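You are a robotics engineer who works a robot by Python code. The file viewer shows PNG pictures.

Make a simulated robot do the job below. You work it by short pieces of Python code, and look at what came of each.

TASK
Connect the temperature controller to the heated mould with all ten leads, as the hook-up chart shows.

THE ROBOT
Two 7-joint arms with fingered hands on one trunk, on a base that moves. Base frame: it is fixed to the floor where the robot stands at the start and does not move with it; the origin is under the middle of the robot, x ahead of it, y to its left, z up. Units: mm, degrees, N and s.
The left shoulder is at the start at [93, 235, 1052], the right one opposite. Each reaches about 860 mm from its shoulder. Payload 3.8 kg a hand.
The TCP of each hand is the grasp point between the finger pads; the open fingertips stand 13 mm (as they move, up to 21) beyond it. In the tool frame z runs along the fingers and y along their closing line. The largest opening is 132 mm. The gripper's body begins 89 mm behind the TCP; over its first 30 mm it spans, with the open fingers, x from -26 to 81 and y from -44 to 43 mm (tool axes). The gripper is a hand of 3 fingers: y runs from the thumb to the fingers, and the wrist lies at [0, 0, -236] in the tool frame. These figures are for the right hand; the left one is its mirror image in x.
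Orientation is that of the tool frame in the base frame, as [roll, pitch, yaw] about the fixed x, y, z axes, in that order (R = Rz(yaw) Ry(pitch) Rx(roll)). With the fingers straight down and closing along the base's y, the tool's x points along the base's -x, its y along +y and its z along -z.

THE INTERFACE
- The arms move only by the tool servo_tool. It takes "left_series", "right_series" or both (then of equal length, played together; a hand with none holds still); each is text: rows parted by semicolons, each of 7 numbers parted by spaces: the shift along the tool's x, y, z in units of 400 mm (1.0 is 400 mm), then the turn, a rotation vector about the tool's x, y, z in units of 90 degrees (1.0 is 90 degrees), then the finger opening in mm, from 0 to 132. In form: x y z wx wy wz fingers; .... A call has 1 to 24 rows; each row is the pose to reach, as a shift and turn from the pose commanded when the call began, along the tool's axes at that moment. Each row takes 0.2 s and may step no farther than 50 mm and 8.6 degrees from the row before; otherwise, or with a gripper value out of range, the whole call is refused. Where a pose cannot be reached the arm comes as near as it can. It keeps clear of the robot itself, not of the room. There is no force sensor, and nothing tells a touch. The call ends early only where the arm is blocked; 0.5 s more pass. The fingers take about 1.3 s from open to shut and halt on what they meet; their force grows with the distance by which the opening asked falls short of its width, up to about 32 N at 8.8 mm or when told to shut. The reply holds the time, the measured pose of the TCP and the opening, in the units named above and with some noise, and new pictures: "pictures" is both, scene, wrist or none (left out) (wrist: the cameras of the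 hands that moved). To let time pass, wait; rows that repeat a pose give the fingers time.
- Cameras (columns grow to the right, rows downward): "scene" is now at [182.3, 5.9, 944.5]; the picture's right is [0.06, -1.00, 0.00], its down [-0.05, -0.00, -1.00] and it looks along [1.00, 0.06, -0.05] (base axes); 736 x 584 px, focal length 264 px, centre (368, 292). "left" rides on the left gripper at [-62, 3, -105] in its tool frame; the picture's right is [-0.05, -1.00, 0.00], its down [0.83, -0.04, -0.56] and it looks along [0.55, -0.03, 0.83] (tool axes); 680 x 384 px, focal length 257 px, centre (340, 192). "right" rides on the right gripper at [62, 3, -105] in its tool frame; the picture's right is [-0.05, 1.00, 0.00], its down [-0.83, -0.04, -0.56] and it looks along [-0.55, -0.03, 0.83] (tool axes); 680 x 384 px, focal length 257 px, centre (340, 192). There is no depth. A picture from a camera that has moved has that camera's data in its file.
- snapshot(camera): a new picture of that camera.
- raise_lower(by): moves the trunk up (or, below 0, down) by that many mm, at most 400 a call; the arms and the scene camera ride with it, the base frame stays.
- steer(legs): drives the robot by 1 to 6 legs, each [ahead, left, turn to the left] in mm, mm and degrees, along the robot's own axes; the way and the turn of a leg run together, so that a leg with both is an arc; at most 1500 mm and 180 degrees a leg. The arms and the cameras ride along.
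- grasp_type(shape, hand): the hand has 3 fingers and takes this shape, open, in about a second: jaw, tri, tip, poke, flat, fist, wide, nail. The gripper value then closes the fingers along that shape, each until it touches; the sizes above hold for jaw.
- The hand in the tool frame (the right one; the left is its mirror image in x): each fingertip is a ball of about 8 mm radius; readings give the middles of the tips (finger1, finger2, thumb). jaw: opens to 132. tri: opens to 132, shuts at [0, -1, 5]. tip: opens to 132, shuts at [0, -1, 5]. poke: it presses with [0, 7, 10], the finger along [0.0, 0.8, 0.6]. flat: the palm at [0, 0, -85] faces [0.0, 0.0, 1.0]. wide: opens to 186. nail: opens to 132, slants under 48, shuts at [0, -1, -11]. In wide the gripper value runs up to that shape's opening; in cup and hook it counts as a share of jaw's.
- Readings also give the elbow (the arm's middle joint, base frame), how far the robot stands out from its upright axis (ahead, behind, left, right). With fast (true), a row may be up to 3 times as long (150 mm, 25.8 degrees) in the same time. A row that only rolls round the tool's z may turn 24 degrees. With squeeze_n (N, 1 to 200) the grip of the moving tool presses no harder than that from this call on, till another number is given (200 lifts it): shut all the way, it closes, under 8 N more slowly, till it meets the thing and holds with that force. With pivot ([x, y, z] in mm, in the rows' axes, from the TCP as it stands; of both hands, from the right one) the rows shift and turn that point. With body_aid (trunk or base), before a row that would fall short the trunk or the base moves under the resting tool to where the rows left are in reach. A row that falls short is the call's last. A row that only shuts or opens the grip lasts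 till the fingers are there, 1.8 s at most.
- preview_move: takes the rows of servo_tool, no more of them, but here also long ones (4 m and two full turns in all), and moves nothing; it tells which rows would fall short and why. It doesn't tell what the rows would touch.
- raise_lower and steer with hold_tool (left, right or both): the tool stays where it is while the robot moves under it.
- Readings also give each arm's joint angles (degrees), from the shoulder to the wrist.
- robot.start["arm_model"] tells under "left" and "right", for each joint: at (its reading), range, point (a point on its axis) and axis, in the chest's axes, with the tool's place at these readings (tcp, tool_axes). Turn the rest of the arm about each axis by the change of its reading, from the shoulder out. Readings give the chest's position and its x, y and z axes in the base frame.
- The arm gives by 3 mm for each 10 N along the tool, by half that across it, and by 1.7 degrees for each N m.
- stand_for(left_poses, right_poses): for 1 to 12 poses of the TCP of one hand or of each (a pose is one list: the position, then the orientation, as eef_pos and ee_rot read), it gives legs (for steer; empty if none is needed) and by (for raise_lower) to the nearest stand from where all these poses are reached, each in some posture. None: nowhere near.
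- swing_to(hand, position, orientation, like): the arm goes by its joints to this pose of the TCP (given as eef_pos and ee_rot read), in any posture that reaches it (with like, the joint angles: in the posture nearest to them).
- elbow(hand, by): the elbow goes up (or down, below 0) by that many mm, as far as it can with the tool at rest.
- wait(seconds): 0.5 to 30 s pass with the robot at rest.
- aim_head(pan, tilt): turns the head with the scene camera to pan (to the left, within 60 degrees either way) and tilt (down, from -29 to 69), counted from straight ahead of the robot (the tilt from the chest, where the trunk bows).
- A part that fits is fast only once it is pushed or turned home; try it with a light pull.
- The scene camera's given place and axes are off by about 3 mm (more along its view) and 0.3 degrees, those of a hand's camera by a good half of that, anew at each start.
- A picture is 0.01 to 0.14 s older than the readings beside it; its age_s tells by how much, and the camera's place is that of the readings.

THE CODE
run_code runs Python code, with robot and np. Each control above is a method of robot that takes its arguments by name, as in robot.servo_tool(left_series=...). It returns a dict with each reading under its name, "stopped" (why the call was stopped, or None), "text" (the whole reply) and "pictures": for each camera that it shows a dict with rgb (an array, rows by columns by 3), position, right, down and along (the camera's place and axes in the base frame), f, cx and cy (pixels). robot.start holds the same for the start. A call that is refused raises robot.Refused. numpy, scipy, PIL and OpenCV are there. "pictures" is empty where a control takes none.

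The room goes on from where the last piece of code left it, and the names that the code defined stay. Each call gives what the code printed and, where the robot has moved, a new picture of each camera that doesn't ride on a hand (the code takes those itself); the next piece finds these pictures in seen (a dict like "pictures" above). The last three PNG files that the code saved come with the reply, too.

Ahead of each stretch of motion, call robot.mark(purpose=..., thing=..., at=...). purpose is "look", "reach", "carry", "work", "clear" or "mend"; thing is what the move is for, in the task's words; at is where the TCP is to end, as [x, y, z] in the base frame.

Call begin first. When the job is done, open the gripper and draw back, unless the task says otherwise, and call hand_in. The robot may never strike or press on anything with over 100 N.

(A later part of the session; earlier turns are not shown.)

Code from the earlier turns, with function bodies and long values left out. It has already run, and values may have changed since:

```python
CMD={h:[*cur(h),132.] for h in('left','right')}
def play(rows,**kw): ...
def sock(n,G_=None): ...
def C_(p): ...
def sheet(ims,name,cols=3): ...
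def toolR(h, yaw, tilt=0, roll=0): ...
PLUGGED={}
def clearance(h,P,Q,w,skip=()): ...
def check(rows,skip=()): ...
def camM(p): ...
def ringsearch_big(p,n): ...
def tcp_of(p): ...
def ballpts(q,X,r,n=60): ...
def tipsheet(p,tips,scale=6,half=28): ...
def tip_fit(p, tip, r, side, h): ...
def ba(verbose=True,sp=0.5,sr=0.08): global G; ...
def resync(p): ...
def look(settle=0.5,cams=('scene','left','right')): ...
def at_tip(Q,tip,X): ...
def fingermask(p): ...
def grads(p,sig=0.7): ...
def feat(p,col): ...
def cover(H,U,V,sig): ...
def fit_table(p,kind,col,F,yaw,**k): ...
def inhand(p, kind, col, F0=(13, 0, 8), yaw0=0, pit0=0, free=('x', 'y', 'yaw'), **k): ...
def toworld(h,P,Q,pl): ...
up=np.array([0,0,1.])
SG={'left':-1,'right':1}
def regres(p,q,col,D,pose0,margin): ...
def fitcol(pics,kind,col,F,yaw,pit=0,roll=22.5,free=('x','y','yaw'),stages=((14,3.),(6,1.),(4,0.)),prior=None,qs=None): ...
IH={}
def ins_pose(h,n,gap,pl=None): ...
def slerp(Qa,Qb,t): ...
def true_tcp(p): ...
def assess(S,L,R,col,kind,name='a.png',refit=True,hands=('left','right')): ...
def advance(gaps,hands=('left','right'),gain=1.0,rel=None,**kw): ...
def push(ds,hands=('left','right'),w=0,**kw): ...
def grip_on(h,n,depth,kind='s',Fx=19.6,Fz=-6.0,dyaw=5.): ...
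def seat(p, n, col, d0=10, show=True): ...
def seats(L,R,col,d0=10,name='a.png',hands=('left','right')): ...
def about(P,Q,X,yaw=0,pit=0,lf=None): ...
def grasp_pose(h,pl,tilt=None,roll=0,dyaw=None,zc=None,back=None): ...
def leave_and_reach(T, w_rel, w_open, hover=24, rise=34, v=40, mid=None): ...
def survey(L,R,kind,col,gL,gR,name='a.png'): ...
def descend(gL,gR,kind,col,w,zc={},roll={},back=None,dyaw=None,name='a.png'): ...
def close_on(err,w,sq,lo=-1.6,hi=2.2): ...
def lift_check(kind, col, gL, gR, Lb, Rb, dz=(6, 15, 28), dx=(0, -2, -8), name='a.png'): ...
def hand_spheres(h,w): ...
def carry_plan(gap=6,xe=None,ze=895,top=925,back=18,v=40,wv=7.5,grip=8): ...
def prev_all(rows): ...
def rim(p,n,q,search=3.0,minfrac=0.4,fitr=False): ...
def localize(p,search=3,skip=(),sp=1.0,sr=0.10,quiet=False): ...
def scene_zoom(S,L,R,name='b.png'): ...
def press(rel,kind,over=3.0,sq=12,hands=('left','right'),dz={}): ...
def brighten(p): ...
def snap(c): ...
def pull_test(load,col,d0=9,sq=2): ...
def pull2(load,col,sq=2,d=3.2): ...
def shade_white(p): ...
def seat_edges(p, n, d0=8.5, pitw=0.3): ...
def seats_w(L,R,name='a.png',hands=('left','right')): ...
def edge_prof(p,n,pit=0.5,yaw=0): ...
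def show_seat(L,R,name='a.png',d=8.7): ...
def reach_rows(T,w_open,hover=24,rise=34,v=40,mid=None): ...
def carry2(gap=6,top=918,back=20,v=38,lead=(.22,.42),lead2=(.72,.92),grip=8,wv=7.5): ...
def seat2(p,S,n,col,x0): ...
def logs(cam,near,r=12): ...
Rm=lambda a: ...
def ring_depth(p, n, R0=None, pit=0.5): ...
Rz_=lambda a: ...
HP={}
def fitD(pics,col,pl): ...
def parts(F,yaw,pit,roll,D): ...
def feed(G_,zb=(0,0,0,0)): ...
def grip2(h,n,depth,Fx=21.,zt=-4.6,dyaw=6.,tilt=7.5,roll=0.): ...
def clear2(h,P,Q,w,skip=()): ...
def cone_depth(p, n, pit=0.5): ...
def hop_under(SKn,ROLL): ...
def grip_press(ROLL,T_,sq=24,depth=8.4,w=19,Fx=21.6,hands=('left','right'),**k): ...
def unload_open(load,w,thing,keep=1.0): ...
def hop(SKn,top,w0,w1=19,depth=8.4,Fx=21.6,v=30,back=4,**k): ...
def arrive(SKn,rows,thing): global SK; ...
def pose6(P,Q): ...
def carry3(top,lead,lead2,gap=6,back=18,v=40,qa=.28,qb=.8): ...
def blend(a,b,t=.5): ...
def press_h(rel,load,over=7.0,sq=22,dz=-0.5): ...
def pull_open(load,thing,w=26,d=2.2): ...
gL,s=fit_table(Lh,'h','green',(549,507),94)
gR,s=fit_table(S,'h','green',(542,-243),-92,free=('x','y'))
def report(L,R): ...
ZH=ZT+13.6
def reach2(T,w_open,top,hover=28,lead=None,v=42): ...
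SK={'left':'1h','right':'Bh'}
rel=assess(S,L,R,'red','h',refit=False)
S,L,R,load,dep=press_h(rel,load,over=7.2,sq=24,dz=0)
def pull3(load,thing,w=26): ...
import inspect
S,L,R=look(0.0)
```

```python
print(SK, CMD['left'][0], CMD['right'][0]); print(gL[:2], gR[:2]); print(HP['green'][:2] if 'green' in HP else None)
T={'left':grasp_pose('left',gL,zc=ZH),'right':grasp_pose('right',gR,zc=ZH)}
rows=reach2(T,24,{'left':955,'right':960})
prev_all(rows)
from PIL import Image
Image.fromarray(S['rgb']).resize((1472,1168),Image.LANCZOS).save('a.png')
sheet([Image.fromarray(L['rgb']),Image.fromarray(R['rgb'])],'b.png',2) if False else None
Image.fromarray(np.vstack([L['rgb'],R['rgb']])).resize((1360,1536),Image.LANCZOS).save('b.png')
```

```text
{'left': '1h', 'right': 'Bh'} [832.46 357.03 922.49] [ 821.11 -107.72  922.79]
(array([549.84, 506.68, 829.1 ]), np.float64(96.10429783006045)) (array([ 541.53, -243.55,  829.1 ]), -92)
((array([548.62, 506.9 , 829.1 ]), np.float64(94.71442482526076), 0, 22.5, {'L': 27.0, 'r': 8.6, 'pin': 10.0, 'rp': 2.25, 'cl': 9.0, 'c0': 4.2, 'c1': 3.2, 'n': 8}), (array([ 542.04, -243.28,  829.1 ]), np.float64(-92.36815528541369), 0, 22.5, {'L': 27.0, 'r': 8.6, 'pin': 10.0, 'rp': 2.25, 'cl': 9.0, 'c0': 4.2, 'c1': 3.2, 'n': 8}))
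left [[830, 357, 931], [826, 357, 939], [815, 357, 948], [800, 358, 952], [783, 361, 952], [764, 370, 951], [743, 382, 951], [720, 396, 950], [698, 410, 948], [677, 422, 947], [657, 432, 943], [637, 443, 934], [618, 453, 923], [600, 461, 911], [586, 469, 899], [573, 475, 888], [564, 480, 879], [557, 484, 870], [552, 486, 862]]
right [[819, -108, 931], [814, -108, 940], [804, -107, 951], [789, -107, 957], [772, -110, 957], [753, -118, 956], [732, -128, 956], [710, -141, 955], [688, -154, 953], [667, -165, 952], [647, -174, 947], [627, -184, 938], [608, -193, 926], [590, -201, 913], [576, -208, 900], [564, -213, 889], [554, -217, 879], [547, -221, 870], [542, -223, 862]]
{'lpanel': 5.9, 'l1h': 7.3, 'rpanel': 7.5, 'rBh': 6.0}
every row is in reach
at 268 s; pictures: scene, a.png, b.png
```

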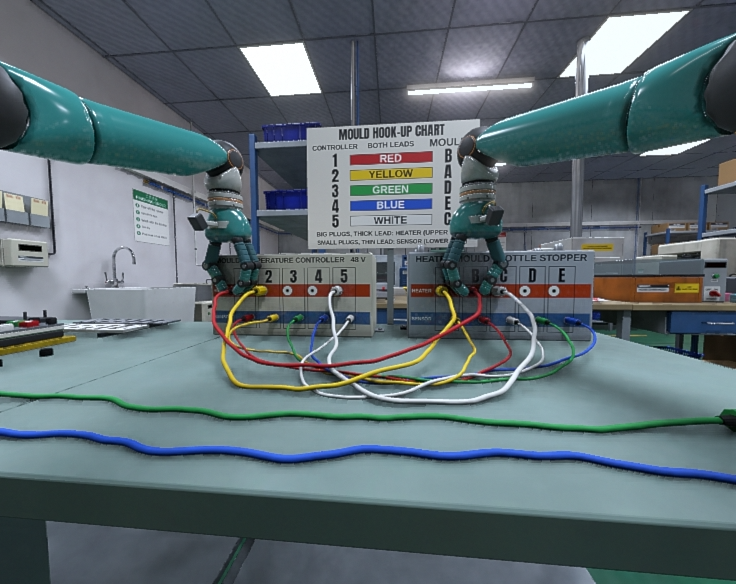

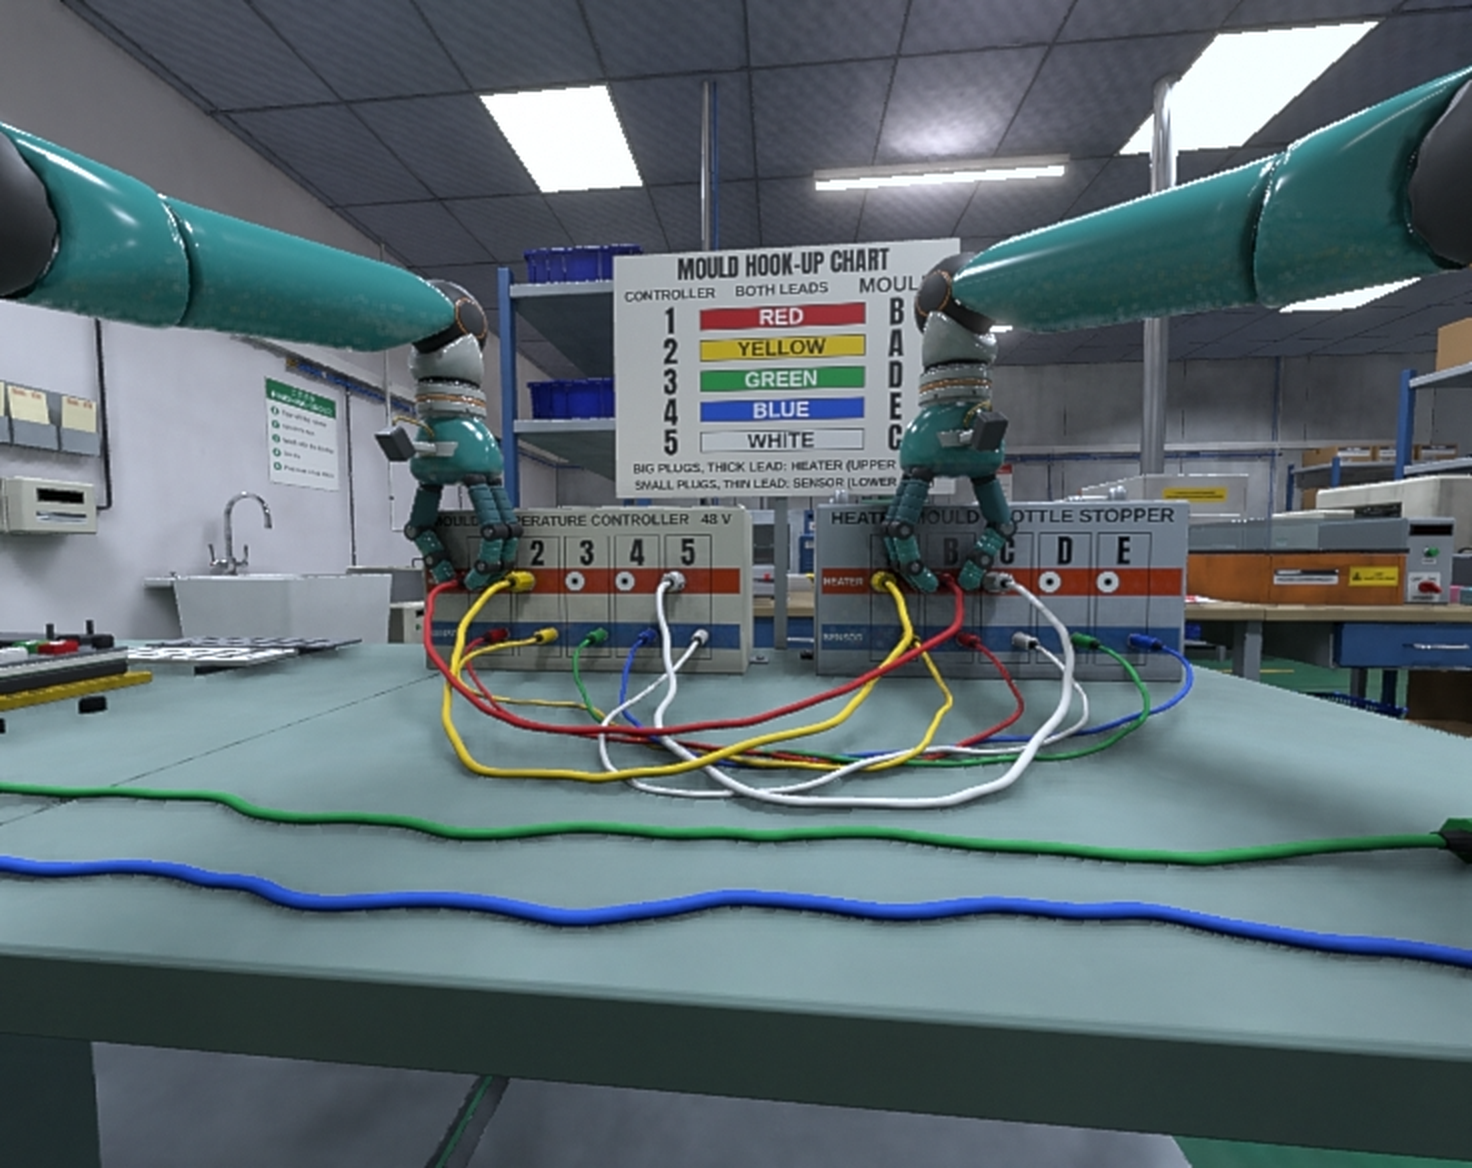

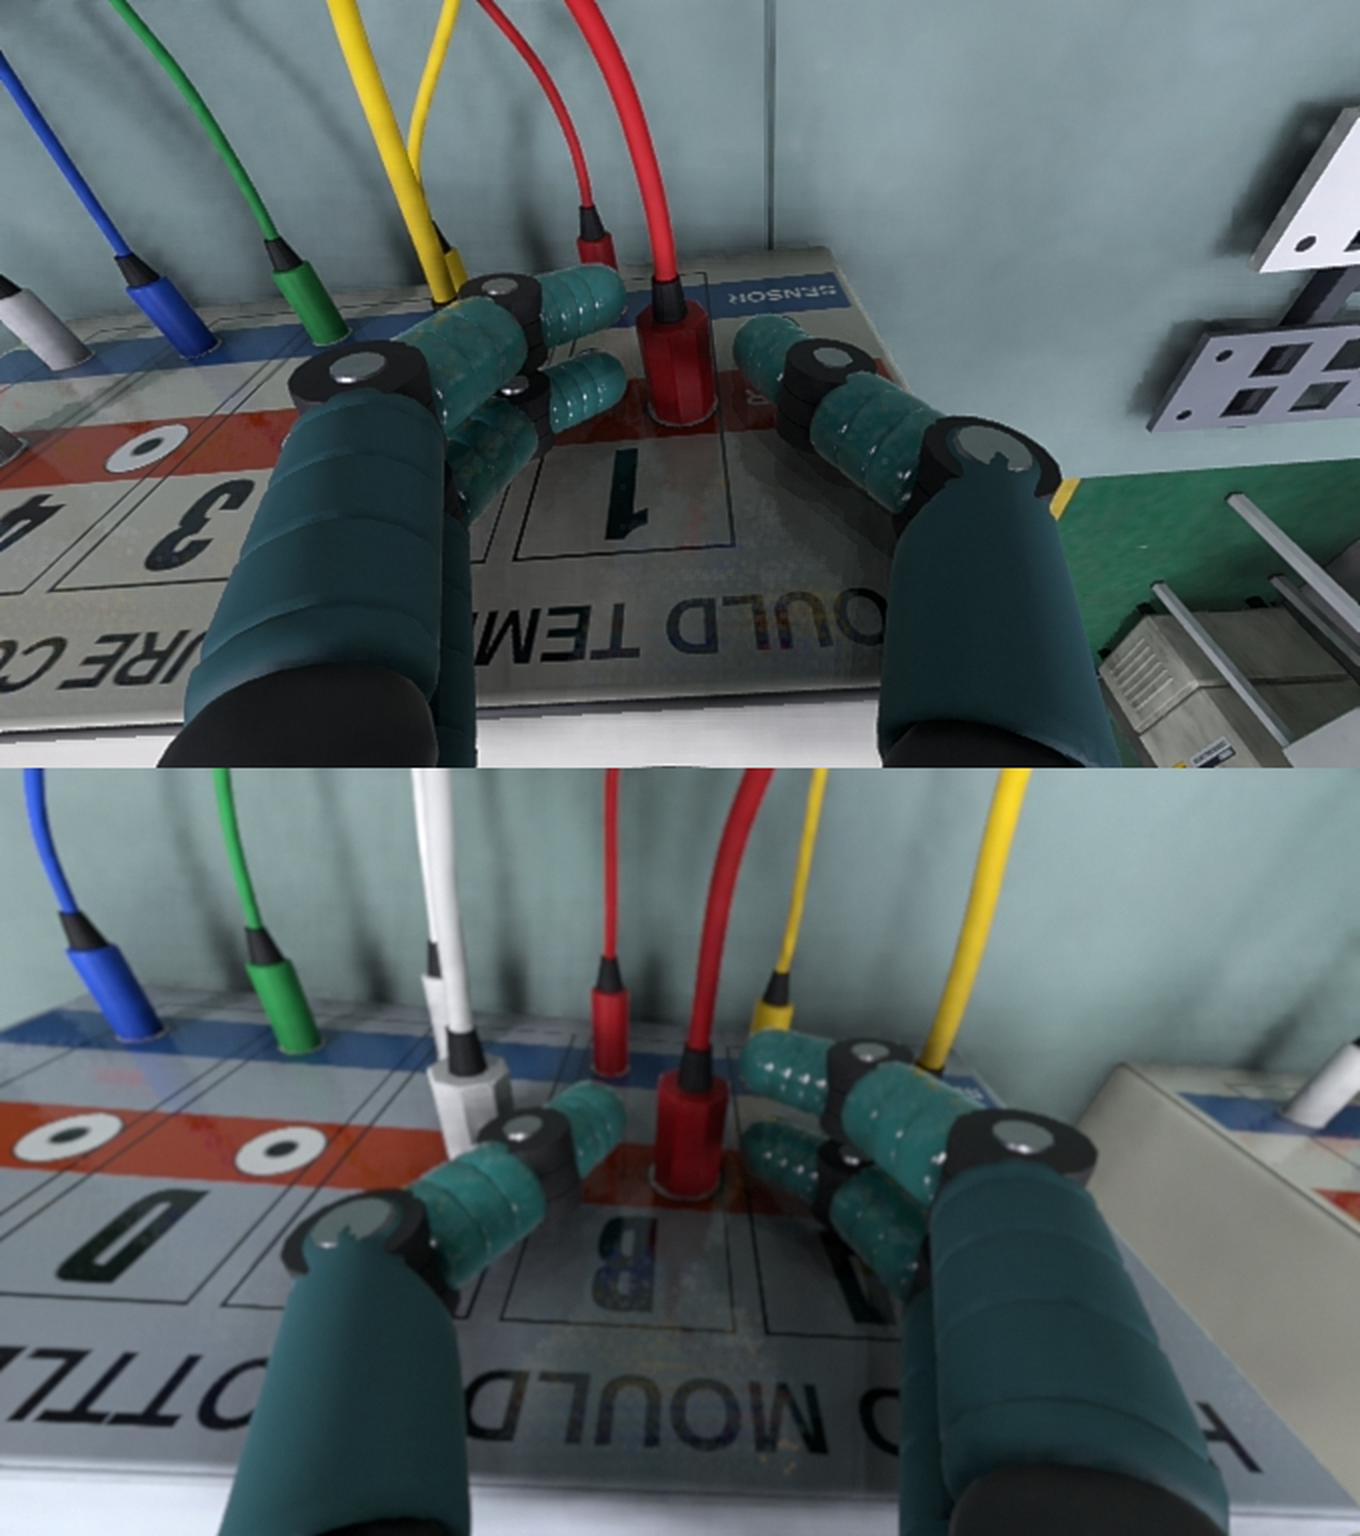

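```python
robot.mark(purpose='reach',thing='green heater lead: both plugs',at=[float(x) for x in T['right'][0]])
play(rows,squeeze_n=200)
S,L,R=look(0.3)
gL,gR=survey(L,R,'h','green',gL,gR)
Image.fromarray(np.vstack([L['rgb'],R['rgb']])).resize((1360,1536),Image.LANCZOS).save('b.png')
```

```text
left rows 19 pos [552.  487.9 861.6] err [ 0.01  1.6  -0.6 ] rot err [-0.3  -0.01 -0.1 ] w 23.3 q [ 94. 113. -67. 119. 101. -83.  33.]
right rows 19 pos [ 543.4 -222.1  862.8] err [1.18 0.97 0.6 ] rot err [-0.1   0.1  -0.01] w 24.1 q [105.  91. -66. 132.  99. -92.  64.]
left [551.8  505.54 829.1 ] 95.7 rms 0.10 | right [ 543.04 -243.98  829.1 ] -90.5 rms 0.10
at 272 s; pictures: scene, a.png, b.png
```

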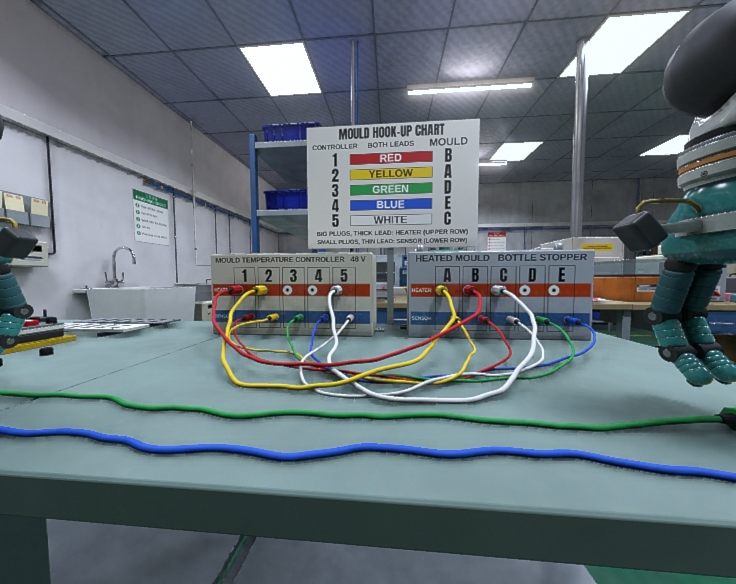

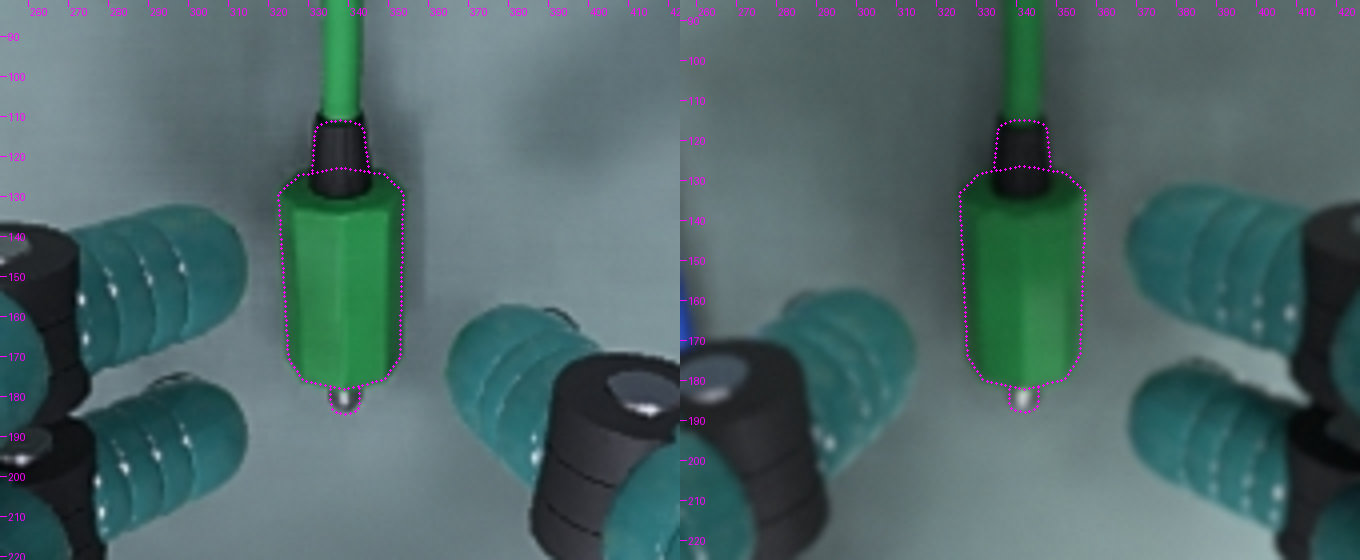

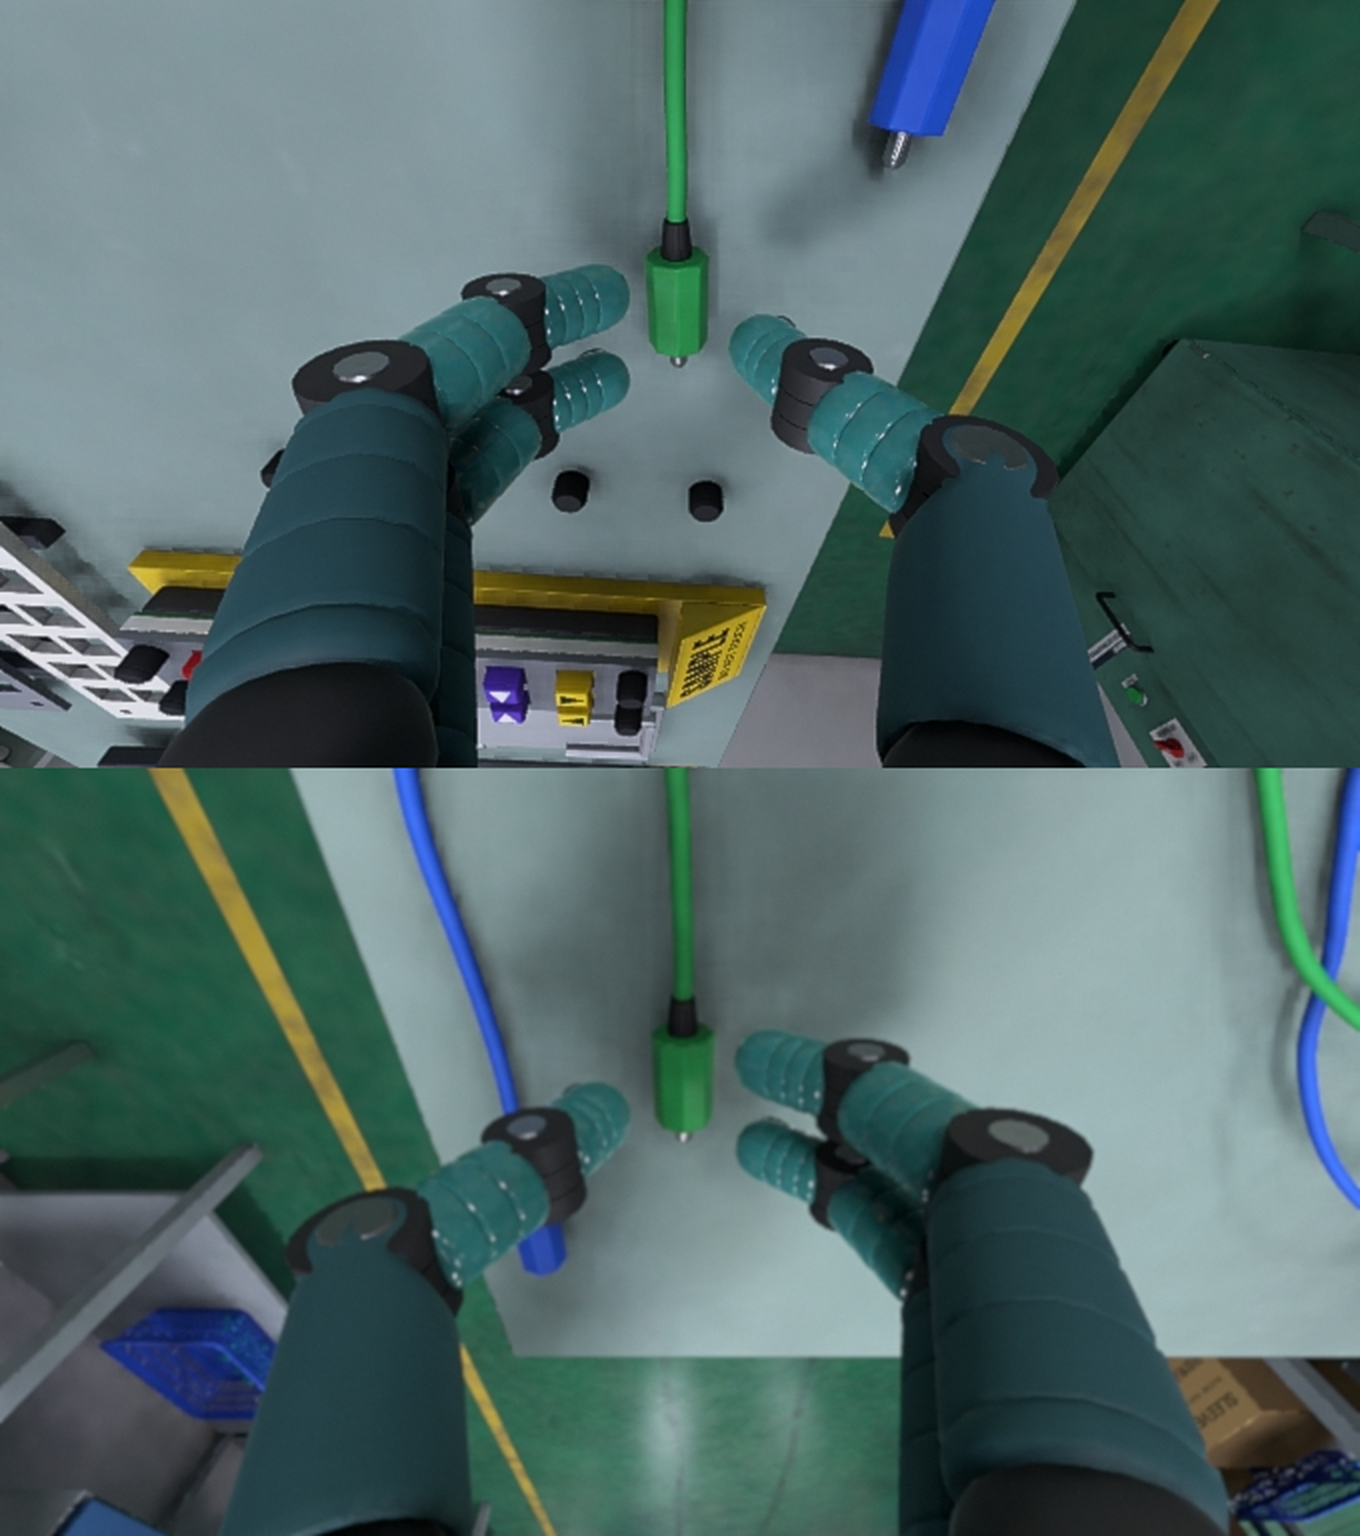

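```python
SK={'left':'3h','right':'Dh'}
gL,gR,err,L,R=descend(gL,gR,'h','green',24,zc={'left':ZH,'right':ZH})
```

```text
left rows 4 pos [552.3 485.2 835.6] err [-1.51  0.06  1.4 ] rot err [ 0.2  -0.09  0.29] w 23.3 q [ 92. 112. -69. 120.  98. -79.  35.]
right rows 4 pos [ 543.5 -222.2  835. ] err [0.3  1.28 0.8 ] rot err [ 0.43 -0.47 -0.02] w 24.2 q [101.  91. -67. 133.  94. -88.  64.]
left [549.8  507.51 829.1 ] 95.5 rms 0.10 | right [ 544.07 -243.64  829.1 ] -90.3 rms 0.11
   left to go: along 0.7 across -0.5 up -2.4
   right to go: along 1.8 across -0.7 up -2.1
at 273 s; pictures: scene, a.png
```

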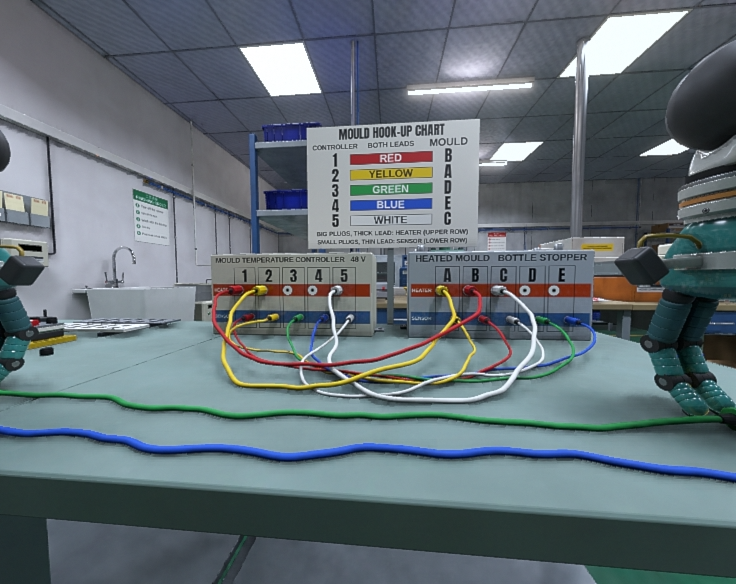

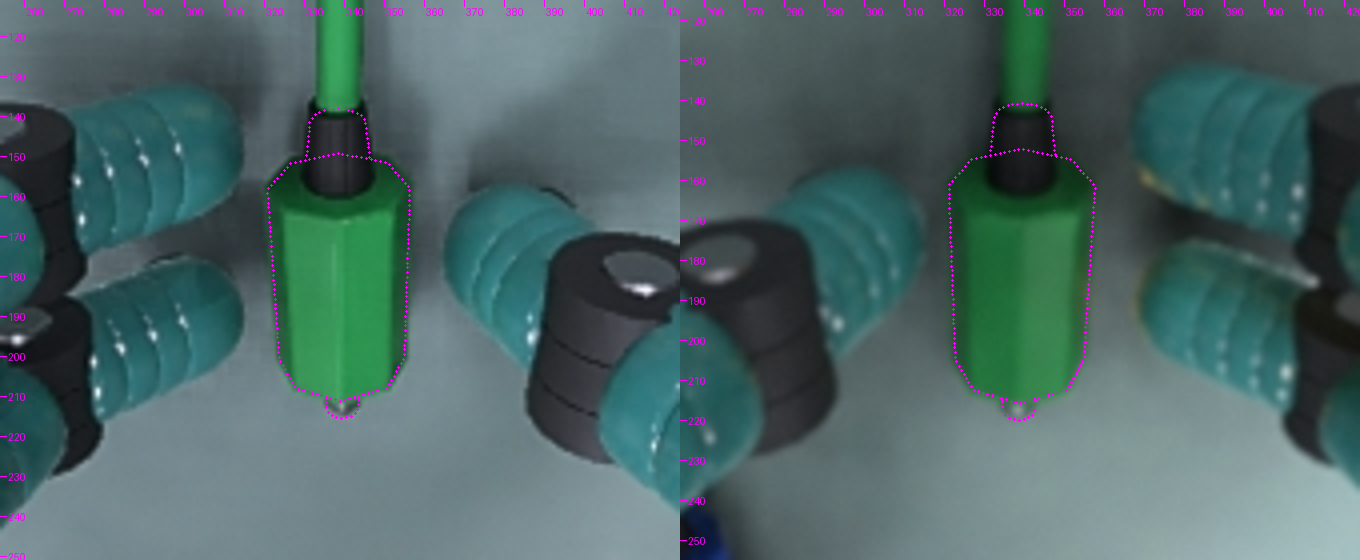

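```python
close_on({h:(e[0],e[1],0,e[3],e[4]) for h,e in err.items()},24,16,lo=-1.0,hi=2.2)
S,L,R=look(0.2)
g2L,g2R=survey(L,R,'h','green',gL,gR)
```

```text
left rows 1 pos [552.3 485.4 834.7] err [ 0.99 -0.91 -1.92] rot err [0.04 0.08 0.06] w 13.3 q [ 92. 112. -69. 120.  98. -79.  35.]
right rows 1 pos [ 543.4 -222.6  834.5] err [-1.46 -1.28 -1.77] rot err [-0.06  0.11 -0.09] w 12.2 q [101.  91. -67. 133.  94. -88.  64.]
left [550.49 506.25 829.1 ] 100.2 rms 0.07 | right [ 545.8  -242.95  829.1 ] -92.7 rms 0.07
at 275 s; pictures: scene, a.png
```

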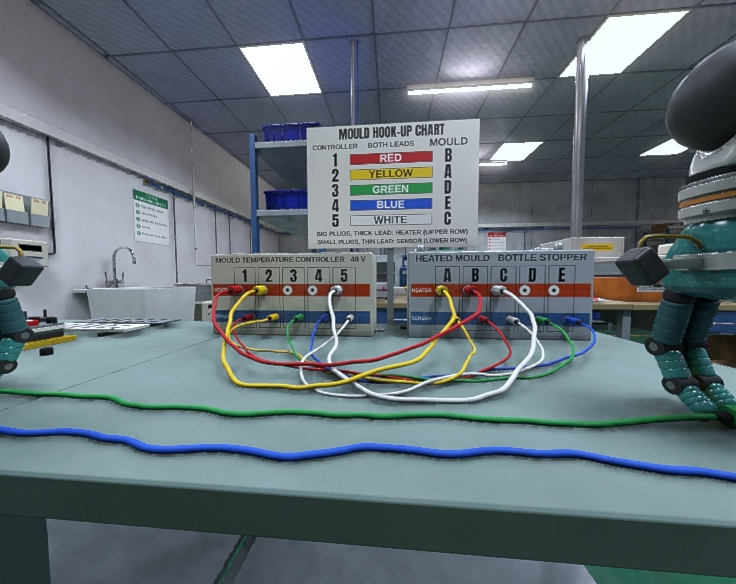

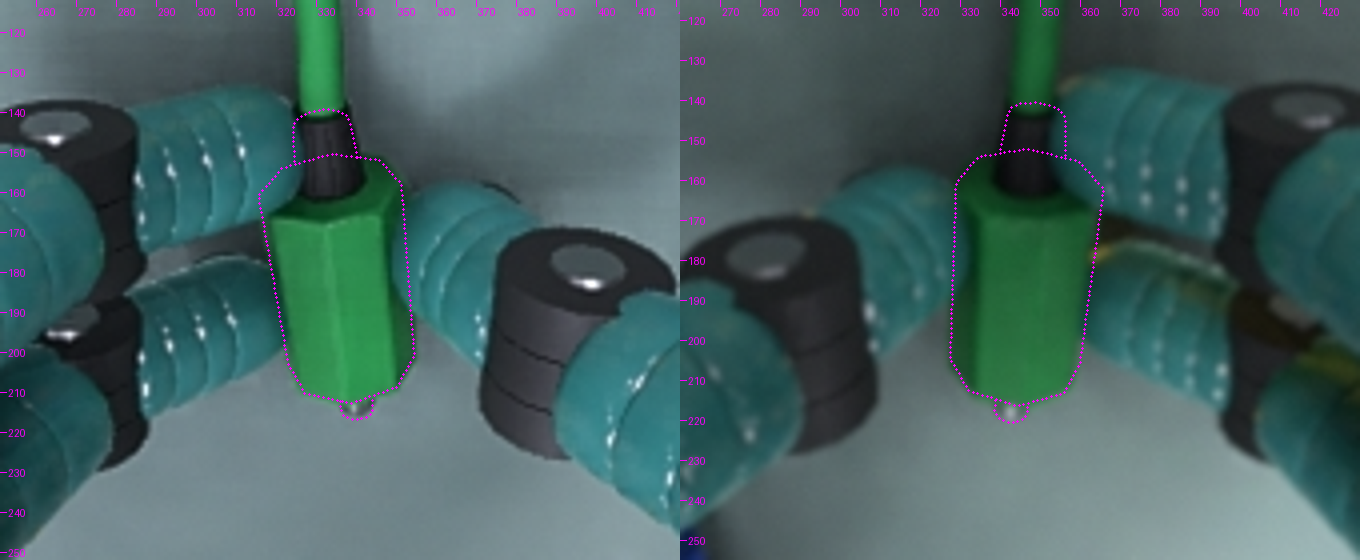

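```python
robot.mark(purpose='carry',thing='green heater lead to controller 3 and mould D',at=[float(x) for x in sock('Dh')[0]-sock('Dh')[1]*36+up*5])
S,L,R=lift_check('h','green',g2L,g2R,L,R,dz=(9,20,34),dx=(0,1,5))
rows=carry3({'left':958,'right':958},lead={h:(.42,.42) for h in SG},lead2={h:(.85,.97) for h in SG},qb=.88)
prev_all(rows)
print({n:np.round(sock(n)[0],1) for n in ('1h','2h','3h','4h','5h','Ah','Bh','Ch','Dh','Eh')})
```

```text
left on bench, in hand [20.34  0.44 -7.89] 8.2 -5.2
right on bench, in hand [21.04  0.42 -7.59] -6.2 -4.5
left rows 3 pos [557.1 485.1 869.5] err [ 0.44 -0.21  0.39] rot err [-0.13  0.08 -0.  ] w 13.1 q [ 94. 112. -65. 118. 101. -85.  33.]
right rows 3 pos [ 548.  -222.5  868.8] err [-1.01 -1.06 -0.19] rot err [-0.06  0.28 -0.  ] w 12.2 q [105.  91. -65. 131.  99. -92.  62.]
[[-11.9, 13.5, 4.7], [11.1, 14.7, 4.7], [-0.1, -13.0, 3.0]] [[11.8, 12.7, 4.9], [-12.2, 16.4, 5.1], [0.1, -12.4, 4.4]]
left lifted [20.37  0.51 -7.89] 8.4 -5.2 rms 0.08
right lifted [20.92  0.5  -7.59] -6.1 -4.5 rms 0.10
left [[575, 470, 886], [593, 453, 905], [613, 434, 925], [633, 415, 943], [651, 397, 955], [667, 378, 957], [681, 359, 959], [694, 340, 961], [706, 321, 962], [717, 303, 963], [728, 288, 963], [740, 275, 964], [753, 266, 964], [769, 261, 960], [788, 257, 940], [799, 256, 929], [807, 256, 925], [812, 256, 922], [814, 256, 921]]
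right [[564, -221, 885], [583, -220, 904], [603, -219, 925], [623, -218, 943], [641, -217, 954], [657, -217, 957], [671, -216, 959], [684, -215, 960], [696, -214, 962], [707, -213, 963], [718, -212, 963], [730, -212, 964], [743, -211, 964], [759, -211, 960], [778, -211, 940], [789, -211, 929], [797, -211, 925], [802, -211, 922], [805, -211, 921]]
{'lpanel': 18.6, 'rpanel': 18.4} span [691, 673, 653, 633, 614, 595, 575, 554, 534, 516, 499, 486, 477, 472, 468, 467, 467, 467, 467]
every row is in reach
{'1h': array([853.4, 356.7, 915. ]), '2h': array([852.3, 304.7, 915. ]), '3h': array([851.2, 252.7, 915. ]), '4h': array([850.2, 200.7, 915. ]), '5h': array([849.1, 148.8, 915. ]), 'Ah': array([845.2, -53.3, 915. ]), 'Bh': array([ 844.1, -105.2,  915. ]), 'Ch': array([ 843. , -157.2,  915. ]), 'Dh': array([ 841.9, -209.2,  915. ]), 'Eh': array([ 840.9, -261.2,  915. ])}
at 276 s; pictures: scene, a.png
```

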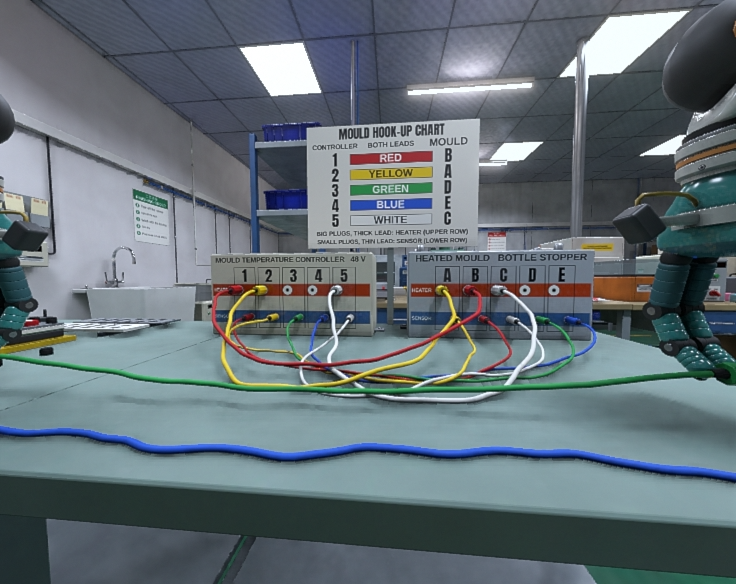

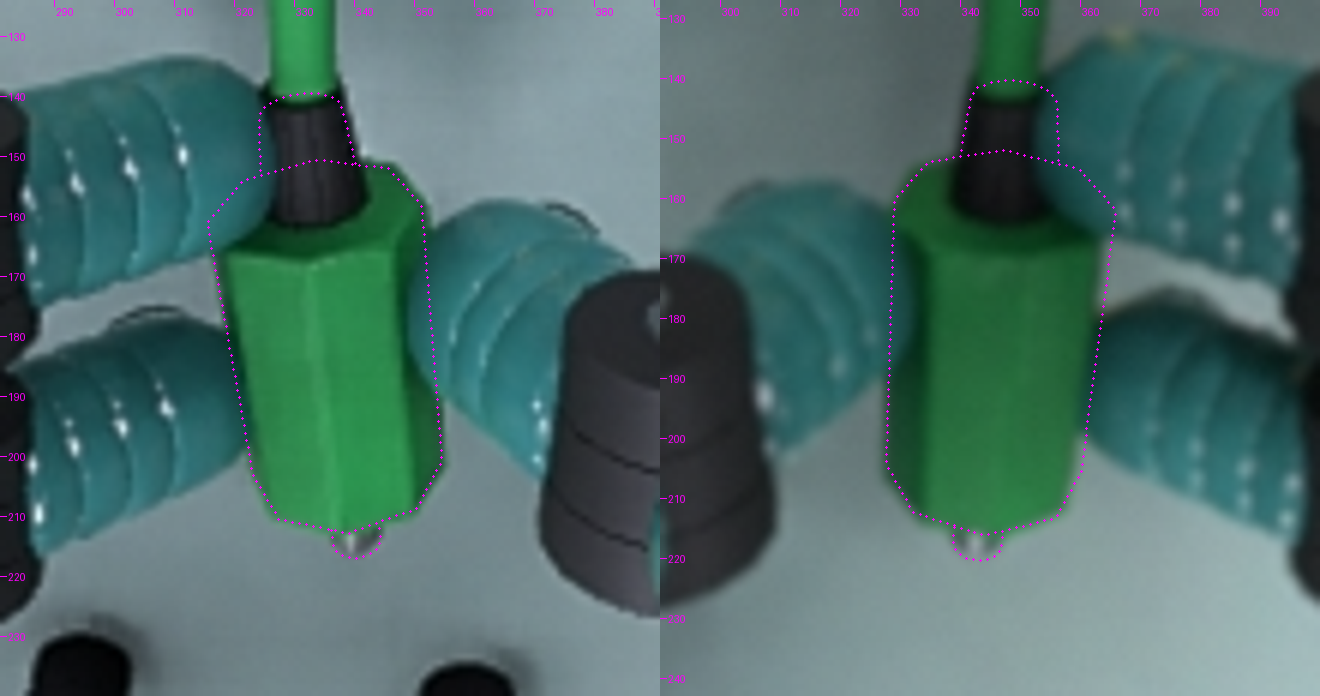

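```python
play(rows)
S,L,R=look(0.3)
rel=assess(S,L,R,'green','h',refit=False)
IH0={h:IH[h] for h in SG}
for p in (L,R):
    h=p['cam'];r,s,q=inhand(p,'h','green',IH[h][0],IH[h][1],IH[h][2],stages=((6,1.),(4,0.)));print(h,'refit',r[0],'%.1f %.1f'%r[1:3],s)
Image.fromarray(np.vstack([L['rgb'],R['rgb']])).resize((1360,1536),Image.LANCZOS).save('b.png')
```

```text
left rows 19 pos [814.9 254.9 922.1] err [ 0.46 -1.06  1.08] rot err [ 0.06  0.11 -0.25] w 13.2 q [116.  52. -64.  61.  87. -98. -65.]
right rows 19 pos [ 805.6 -211.9  920.7] err [ 0.99 -0.75 -0.23] rot err [ 0.15  0.27 -0.1 ] w 12.2 q [114.  59. -64.  63.  88. -99. -64.]
left 3h d [ 1.58 -0.76  0.07  0.02  0.03 -0.  ] rms 0.04
   left in hand [20.37  0.51 -7.89] yaw 8.4 pit -5.2 moved 0 rms 0.00 | tip (in,left,up) [-6.44 -1.42  0.01] axis -0.2 -0.0
right Dh d [ 1.45 -1.24  0.11  0.03  0.03 -0.  ] rms 0.05
   right in hand [20.92  0.5  -7.59] yaw -6.1 pit -4.5 moved 0 rms 0.00 | tip (in,left,up) [-4.66 -1.38 -0.03] axis -0.2 -0.2
left refit [20.51  0.99 -7.89] 10.0 -5.2 0.11763339908083782
right refit [21.33  0.64 -7.59] -5.1 -4.5 0.10053581036418911
at 282 s; pictures: scene, a.png, b.png
```

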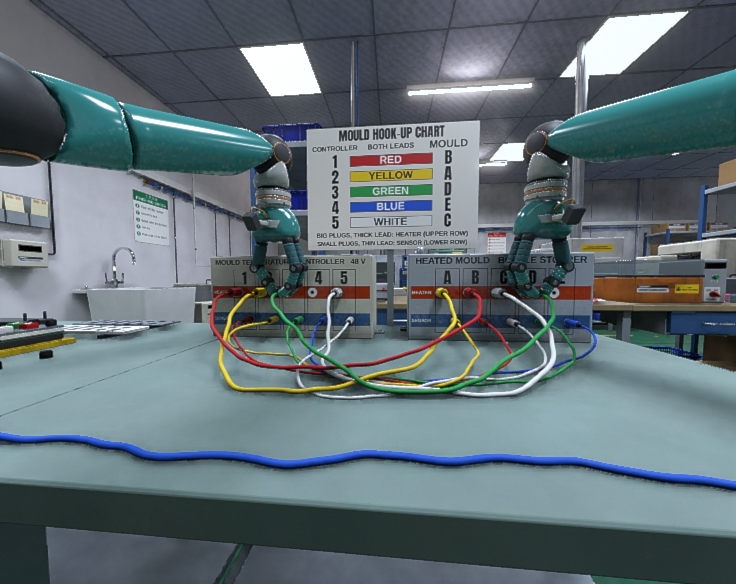

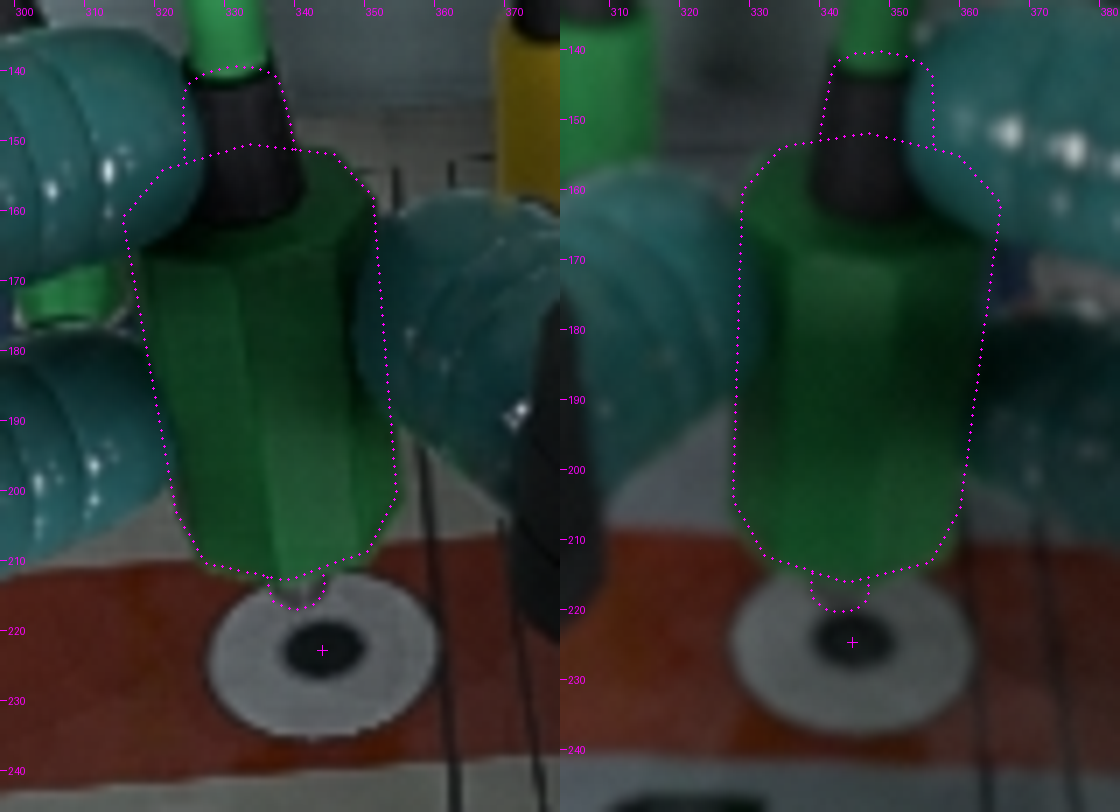

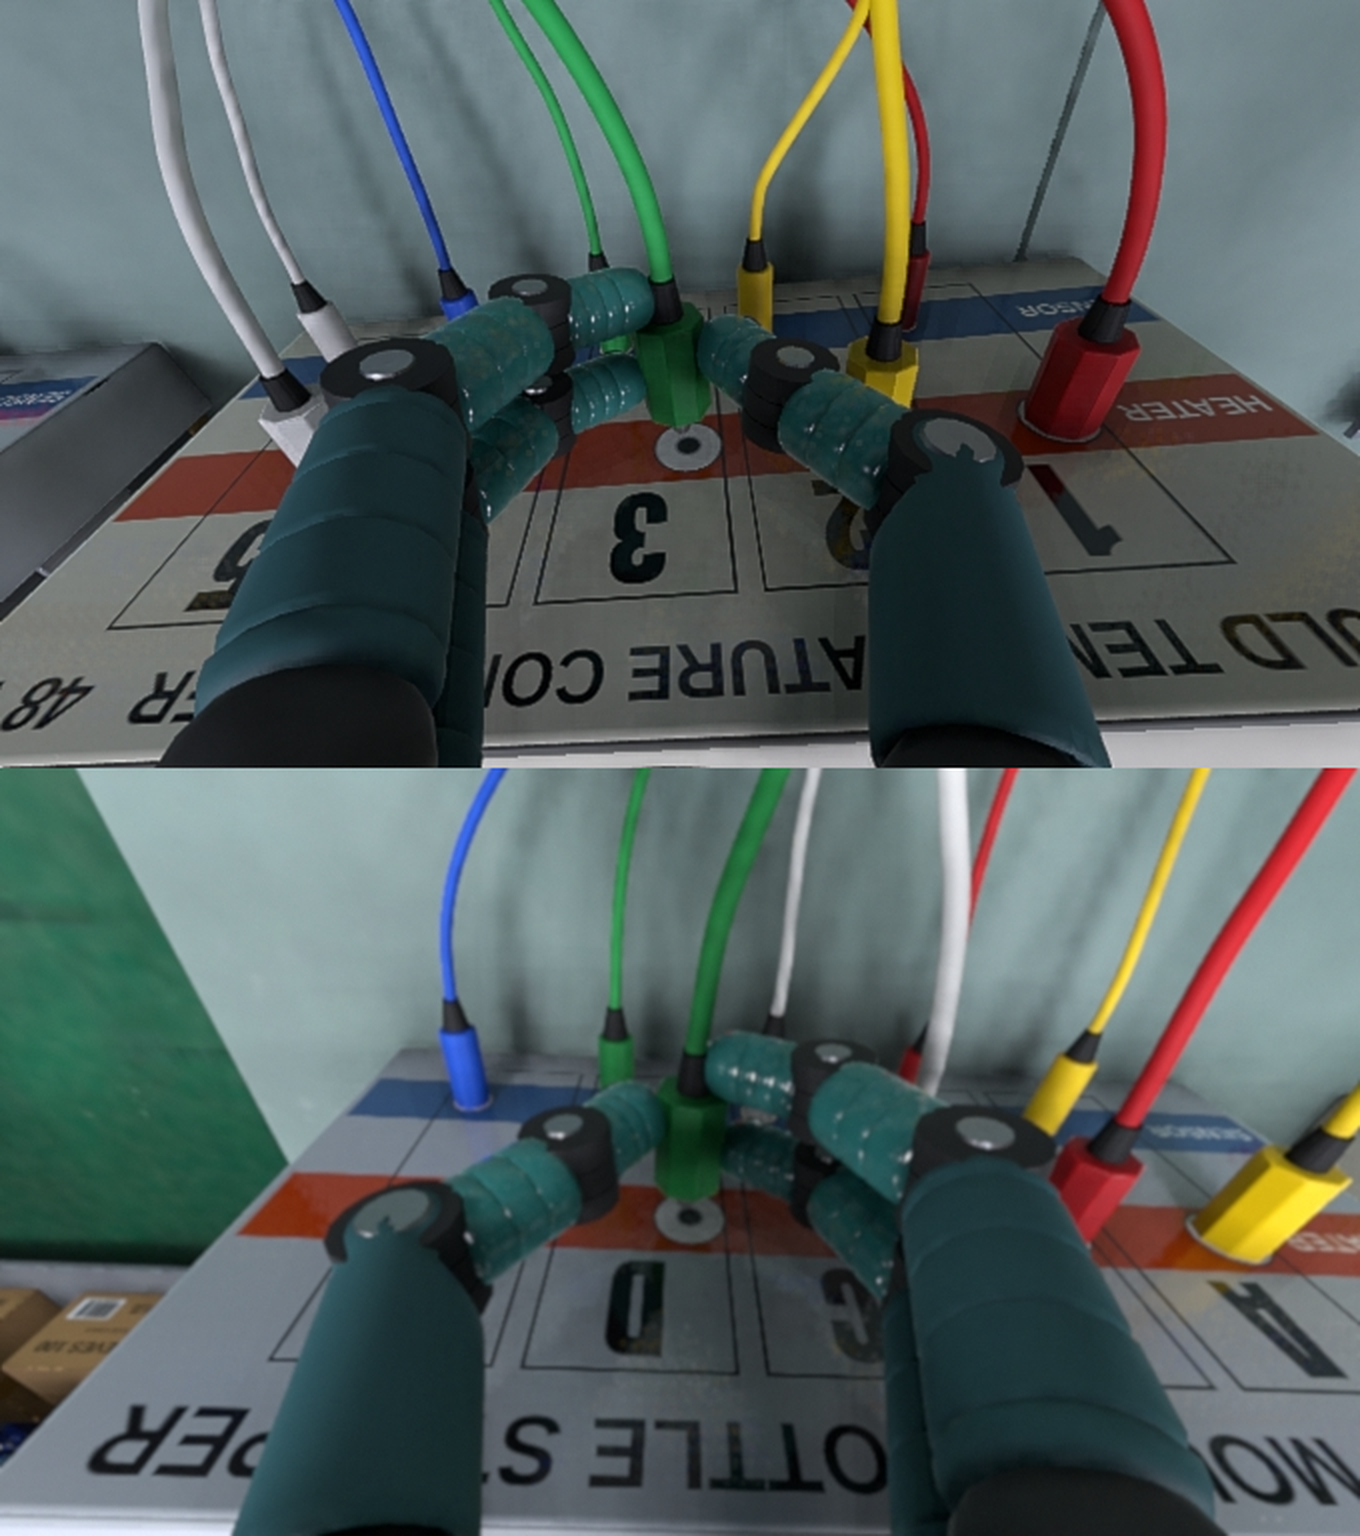

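```python
for p in (L,R):
    h=p['cam'];r,s,q=inhand(p,'h','green',IH[h][0],IH[h][1],IH[h][2],stages=((6,1.),(4,0.)))
    IH[h]=(IH0[h][0]*.4+r[0]*.6,IH0[h][1]*.4+r[1]*.6)+tuple(IH0[h][2:])
rel=assess(S,L,R,'green','h',refit=False)
robot.mark(purpose='work',thing='green heater plugs into controller 3 and mould D',at=[float(x) for x in ins_pose('right','Dh',-10)[0]])
aim=feed({h:[-rel[h][0]*.55,0.8,-3,-6.5] for h in SG})
S,L,R=look(0.1)
rel=assess(S,L,R,'green','h',refit=False)
load={h:(aim[h]-CMD[h][0])@sock(SK[h])[1] for h in SG};print(load)
```

```text
left 3h d [ 1.58 -0.76  0.07  0.02  0.03 -0.  ] rms 0.04
   left in hand [20.46  0.8  -7.89] yaw 9.3 pit -5.2 moved 0 rms 0.00 | tip (in,left,up) [-6.32 -0.98  0.02] axis 0.7 -0.0
right Dh d [ 1.45 -1.24  0.11  0.03  0.03 -0.  ] rms 0.05
   right in hand [21.17  0.59 -7.59] yaw -5.5 pit -4.5 moved 0 rms 0.00 | tip (in,left,up) [-4.42 -1.17 -0.01] axis 0.4 -0.2
left rows 4 pos [823.8 256.  921.4] err [-3.06  0.24  0.39] rot err [-0.1   0.23  0.06] w 12.5 q [117.  50. -65.  56.  86. -98. -69.]
right rows 4 pos [ 813.  -210.3  921.8] err [-3.84  0.99  0.89] rot err [-0.09  0.25  0.49] w 12.2 q [115.  57. -64.  59.  87. -99. -66.]
left 3h d [ 0.27 -0.14  0.01  0.    0.01 -0.  ] rms 0.01
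   left in hand [20.46  0.8  -7.89] yaw 9.3 pit -5.2 moved 0 rms 0.00 | tip (in,left,up) [ 3.73 -0.14  0.02] axis 0.1 -0.3
right Dh d [ 0.11  0.47 -0.04 -0.01  0.   -0.  ] rms 0.03
   right in hand [21.17  0.59 -7.59] yaw -5.5 pit -4.5 moved 0 rms 0.00 | tip (in,left,up) [3.83 0.72 0.56] axis 0.5 -0.3
{'left': np.float64(2.7491494956451934), 'right': np.float64(2.619724375231526)}
at 283 s; pictures: scene, a.png
```

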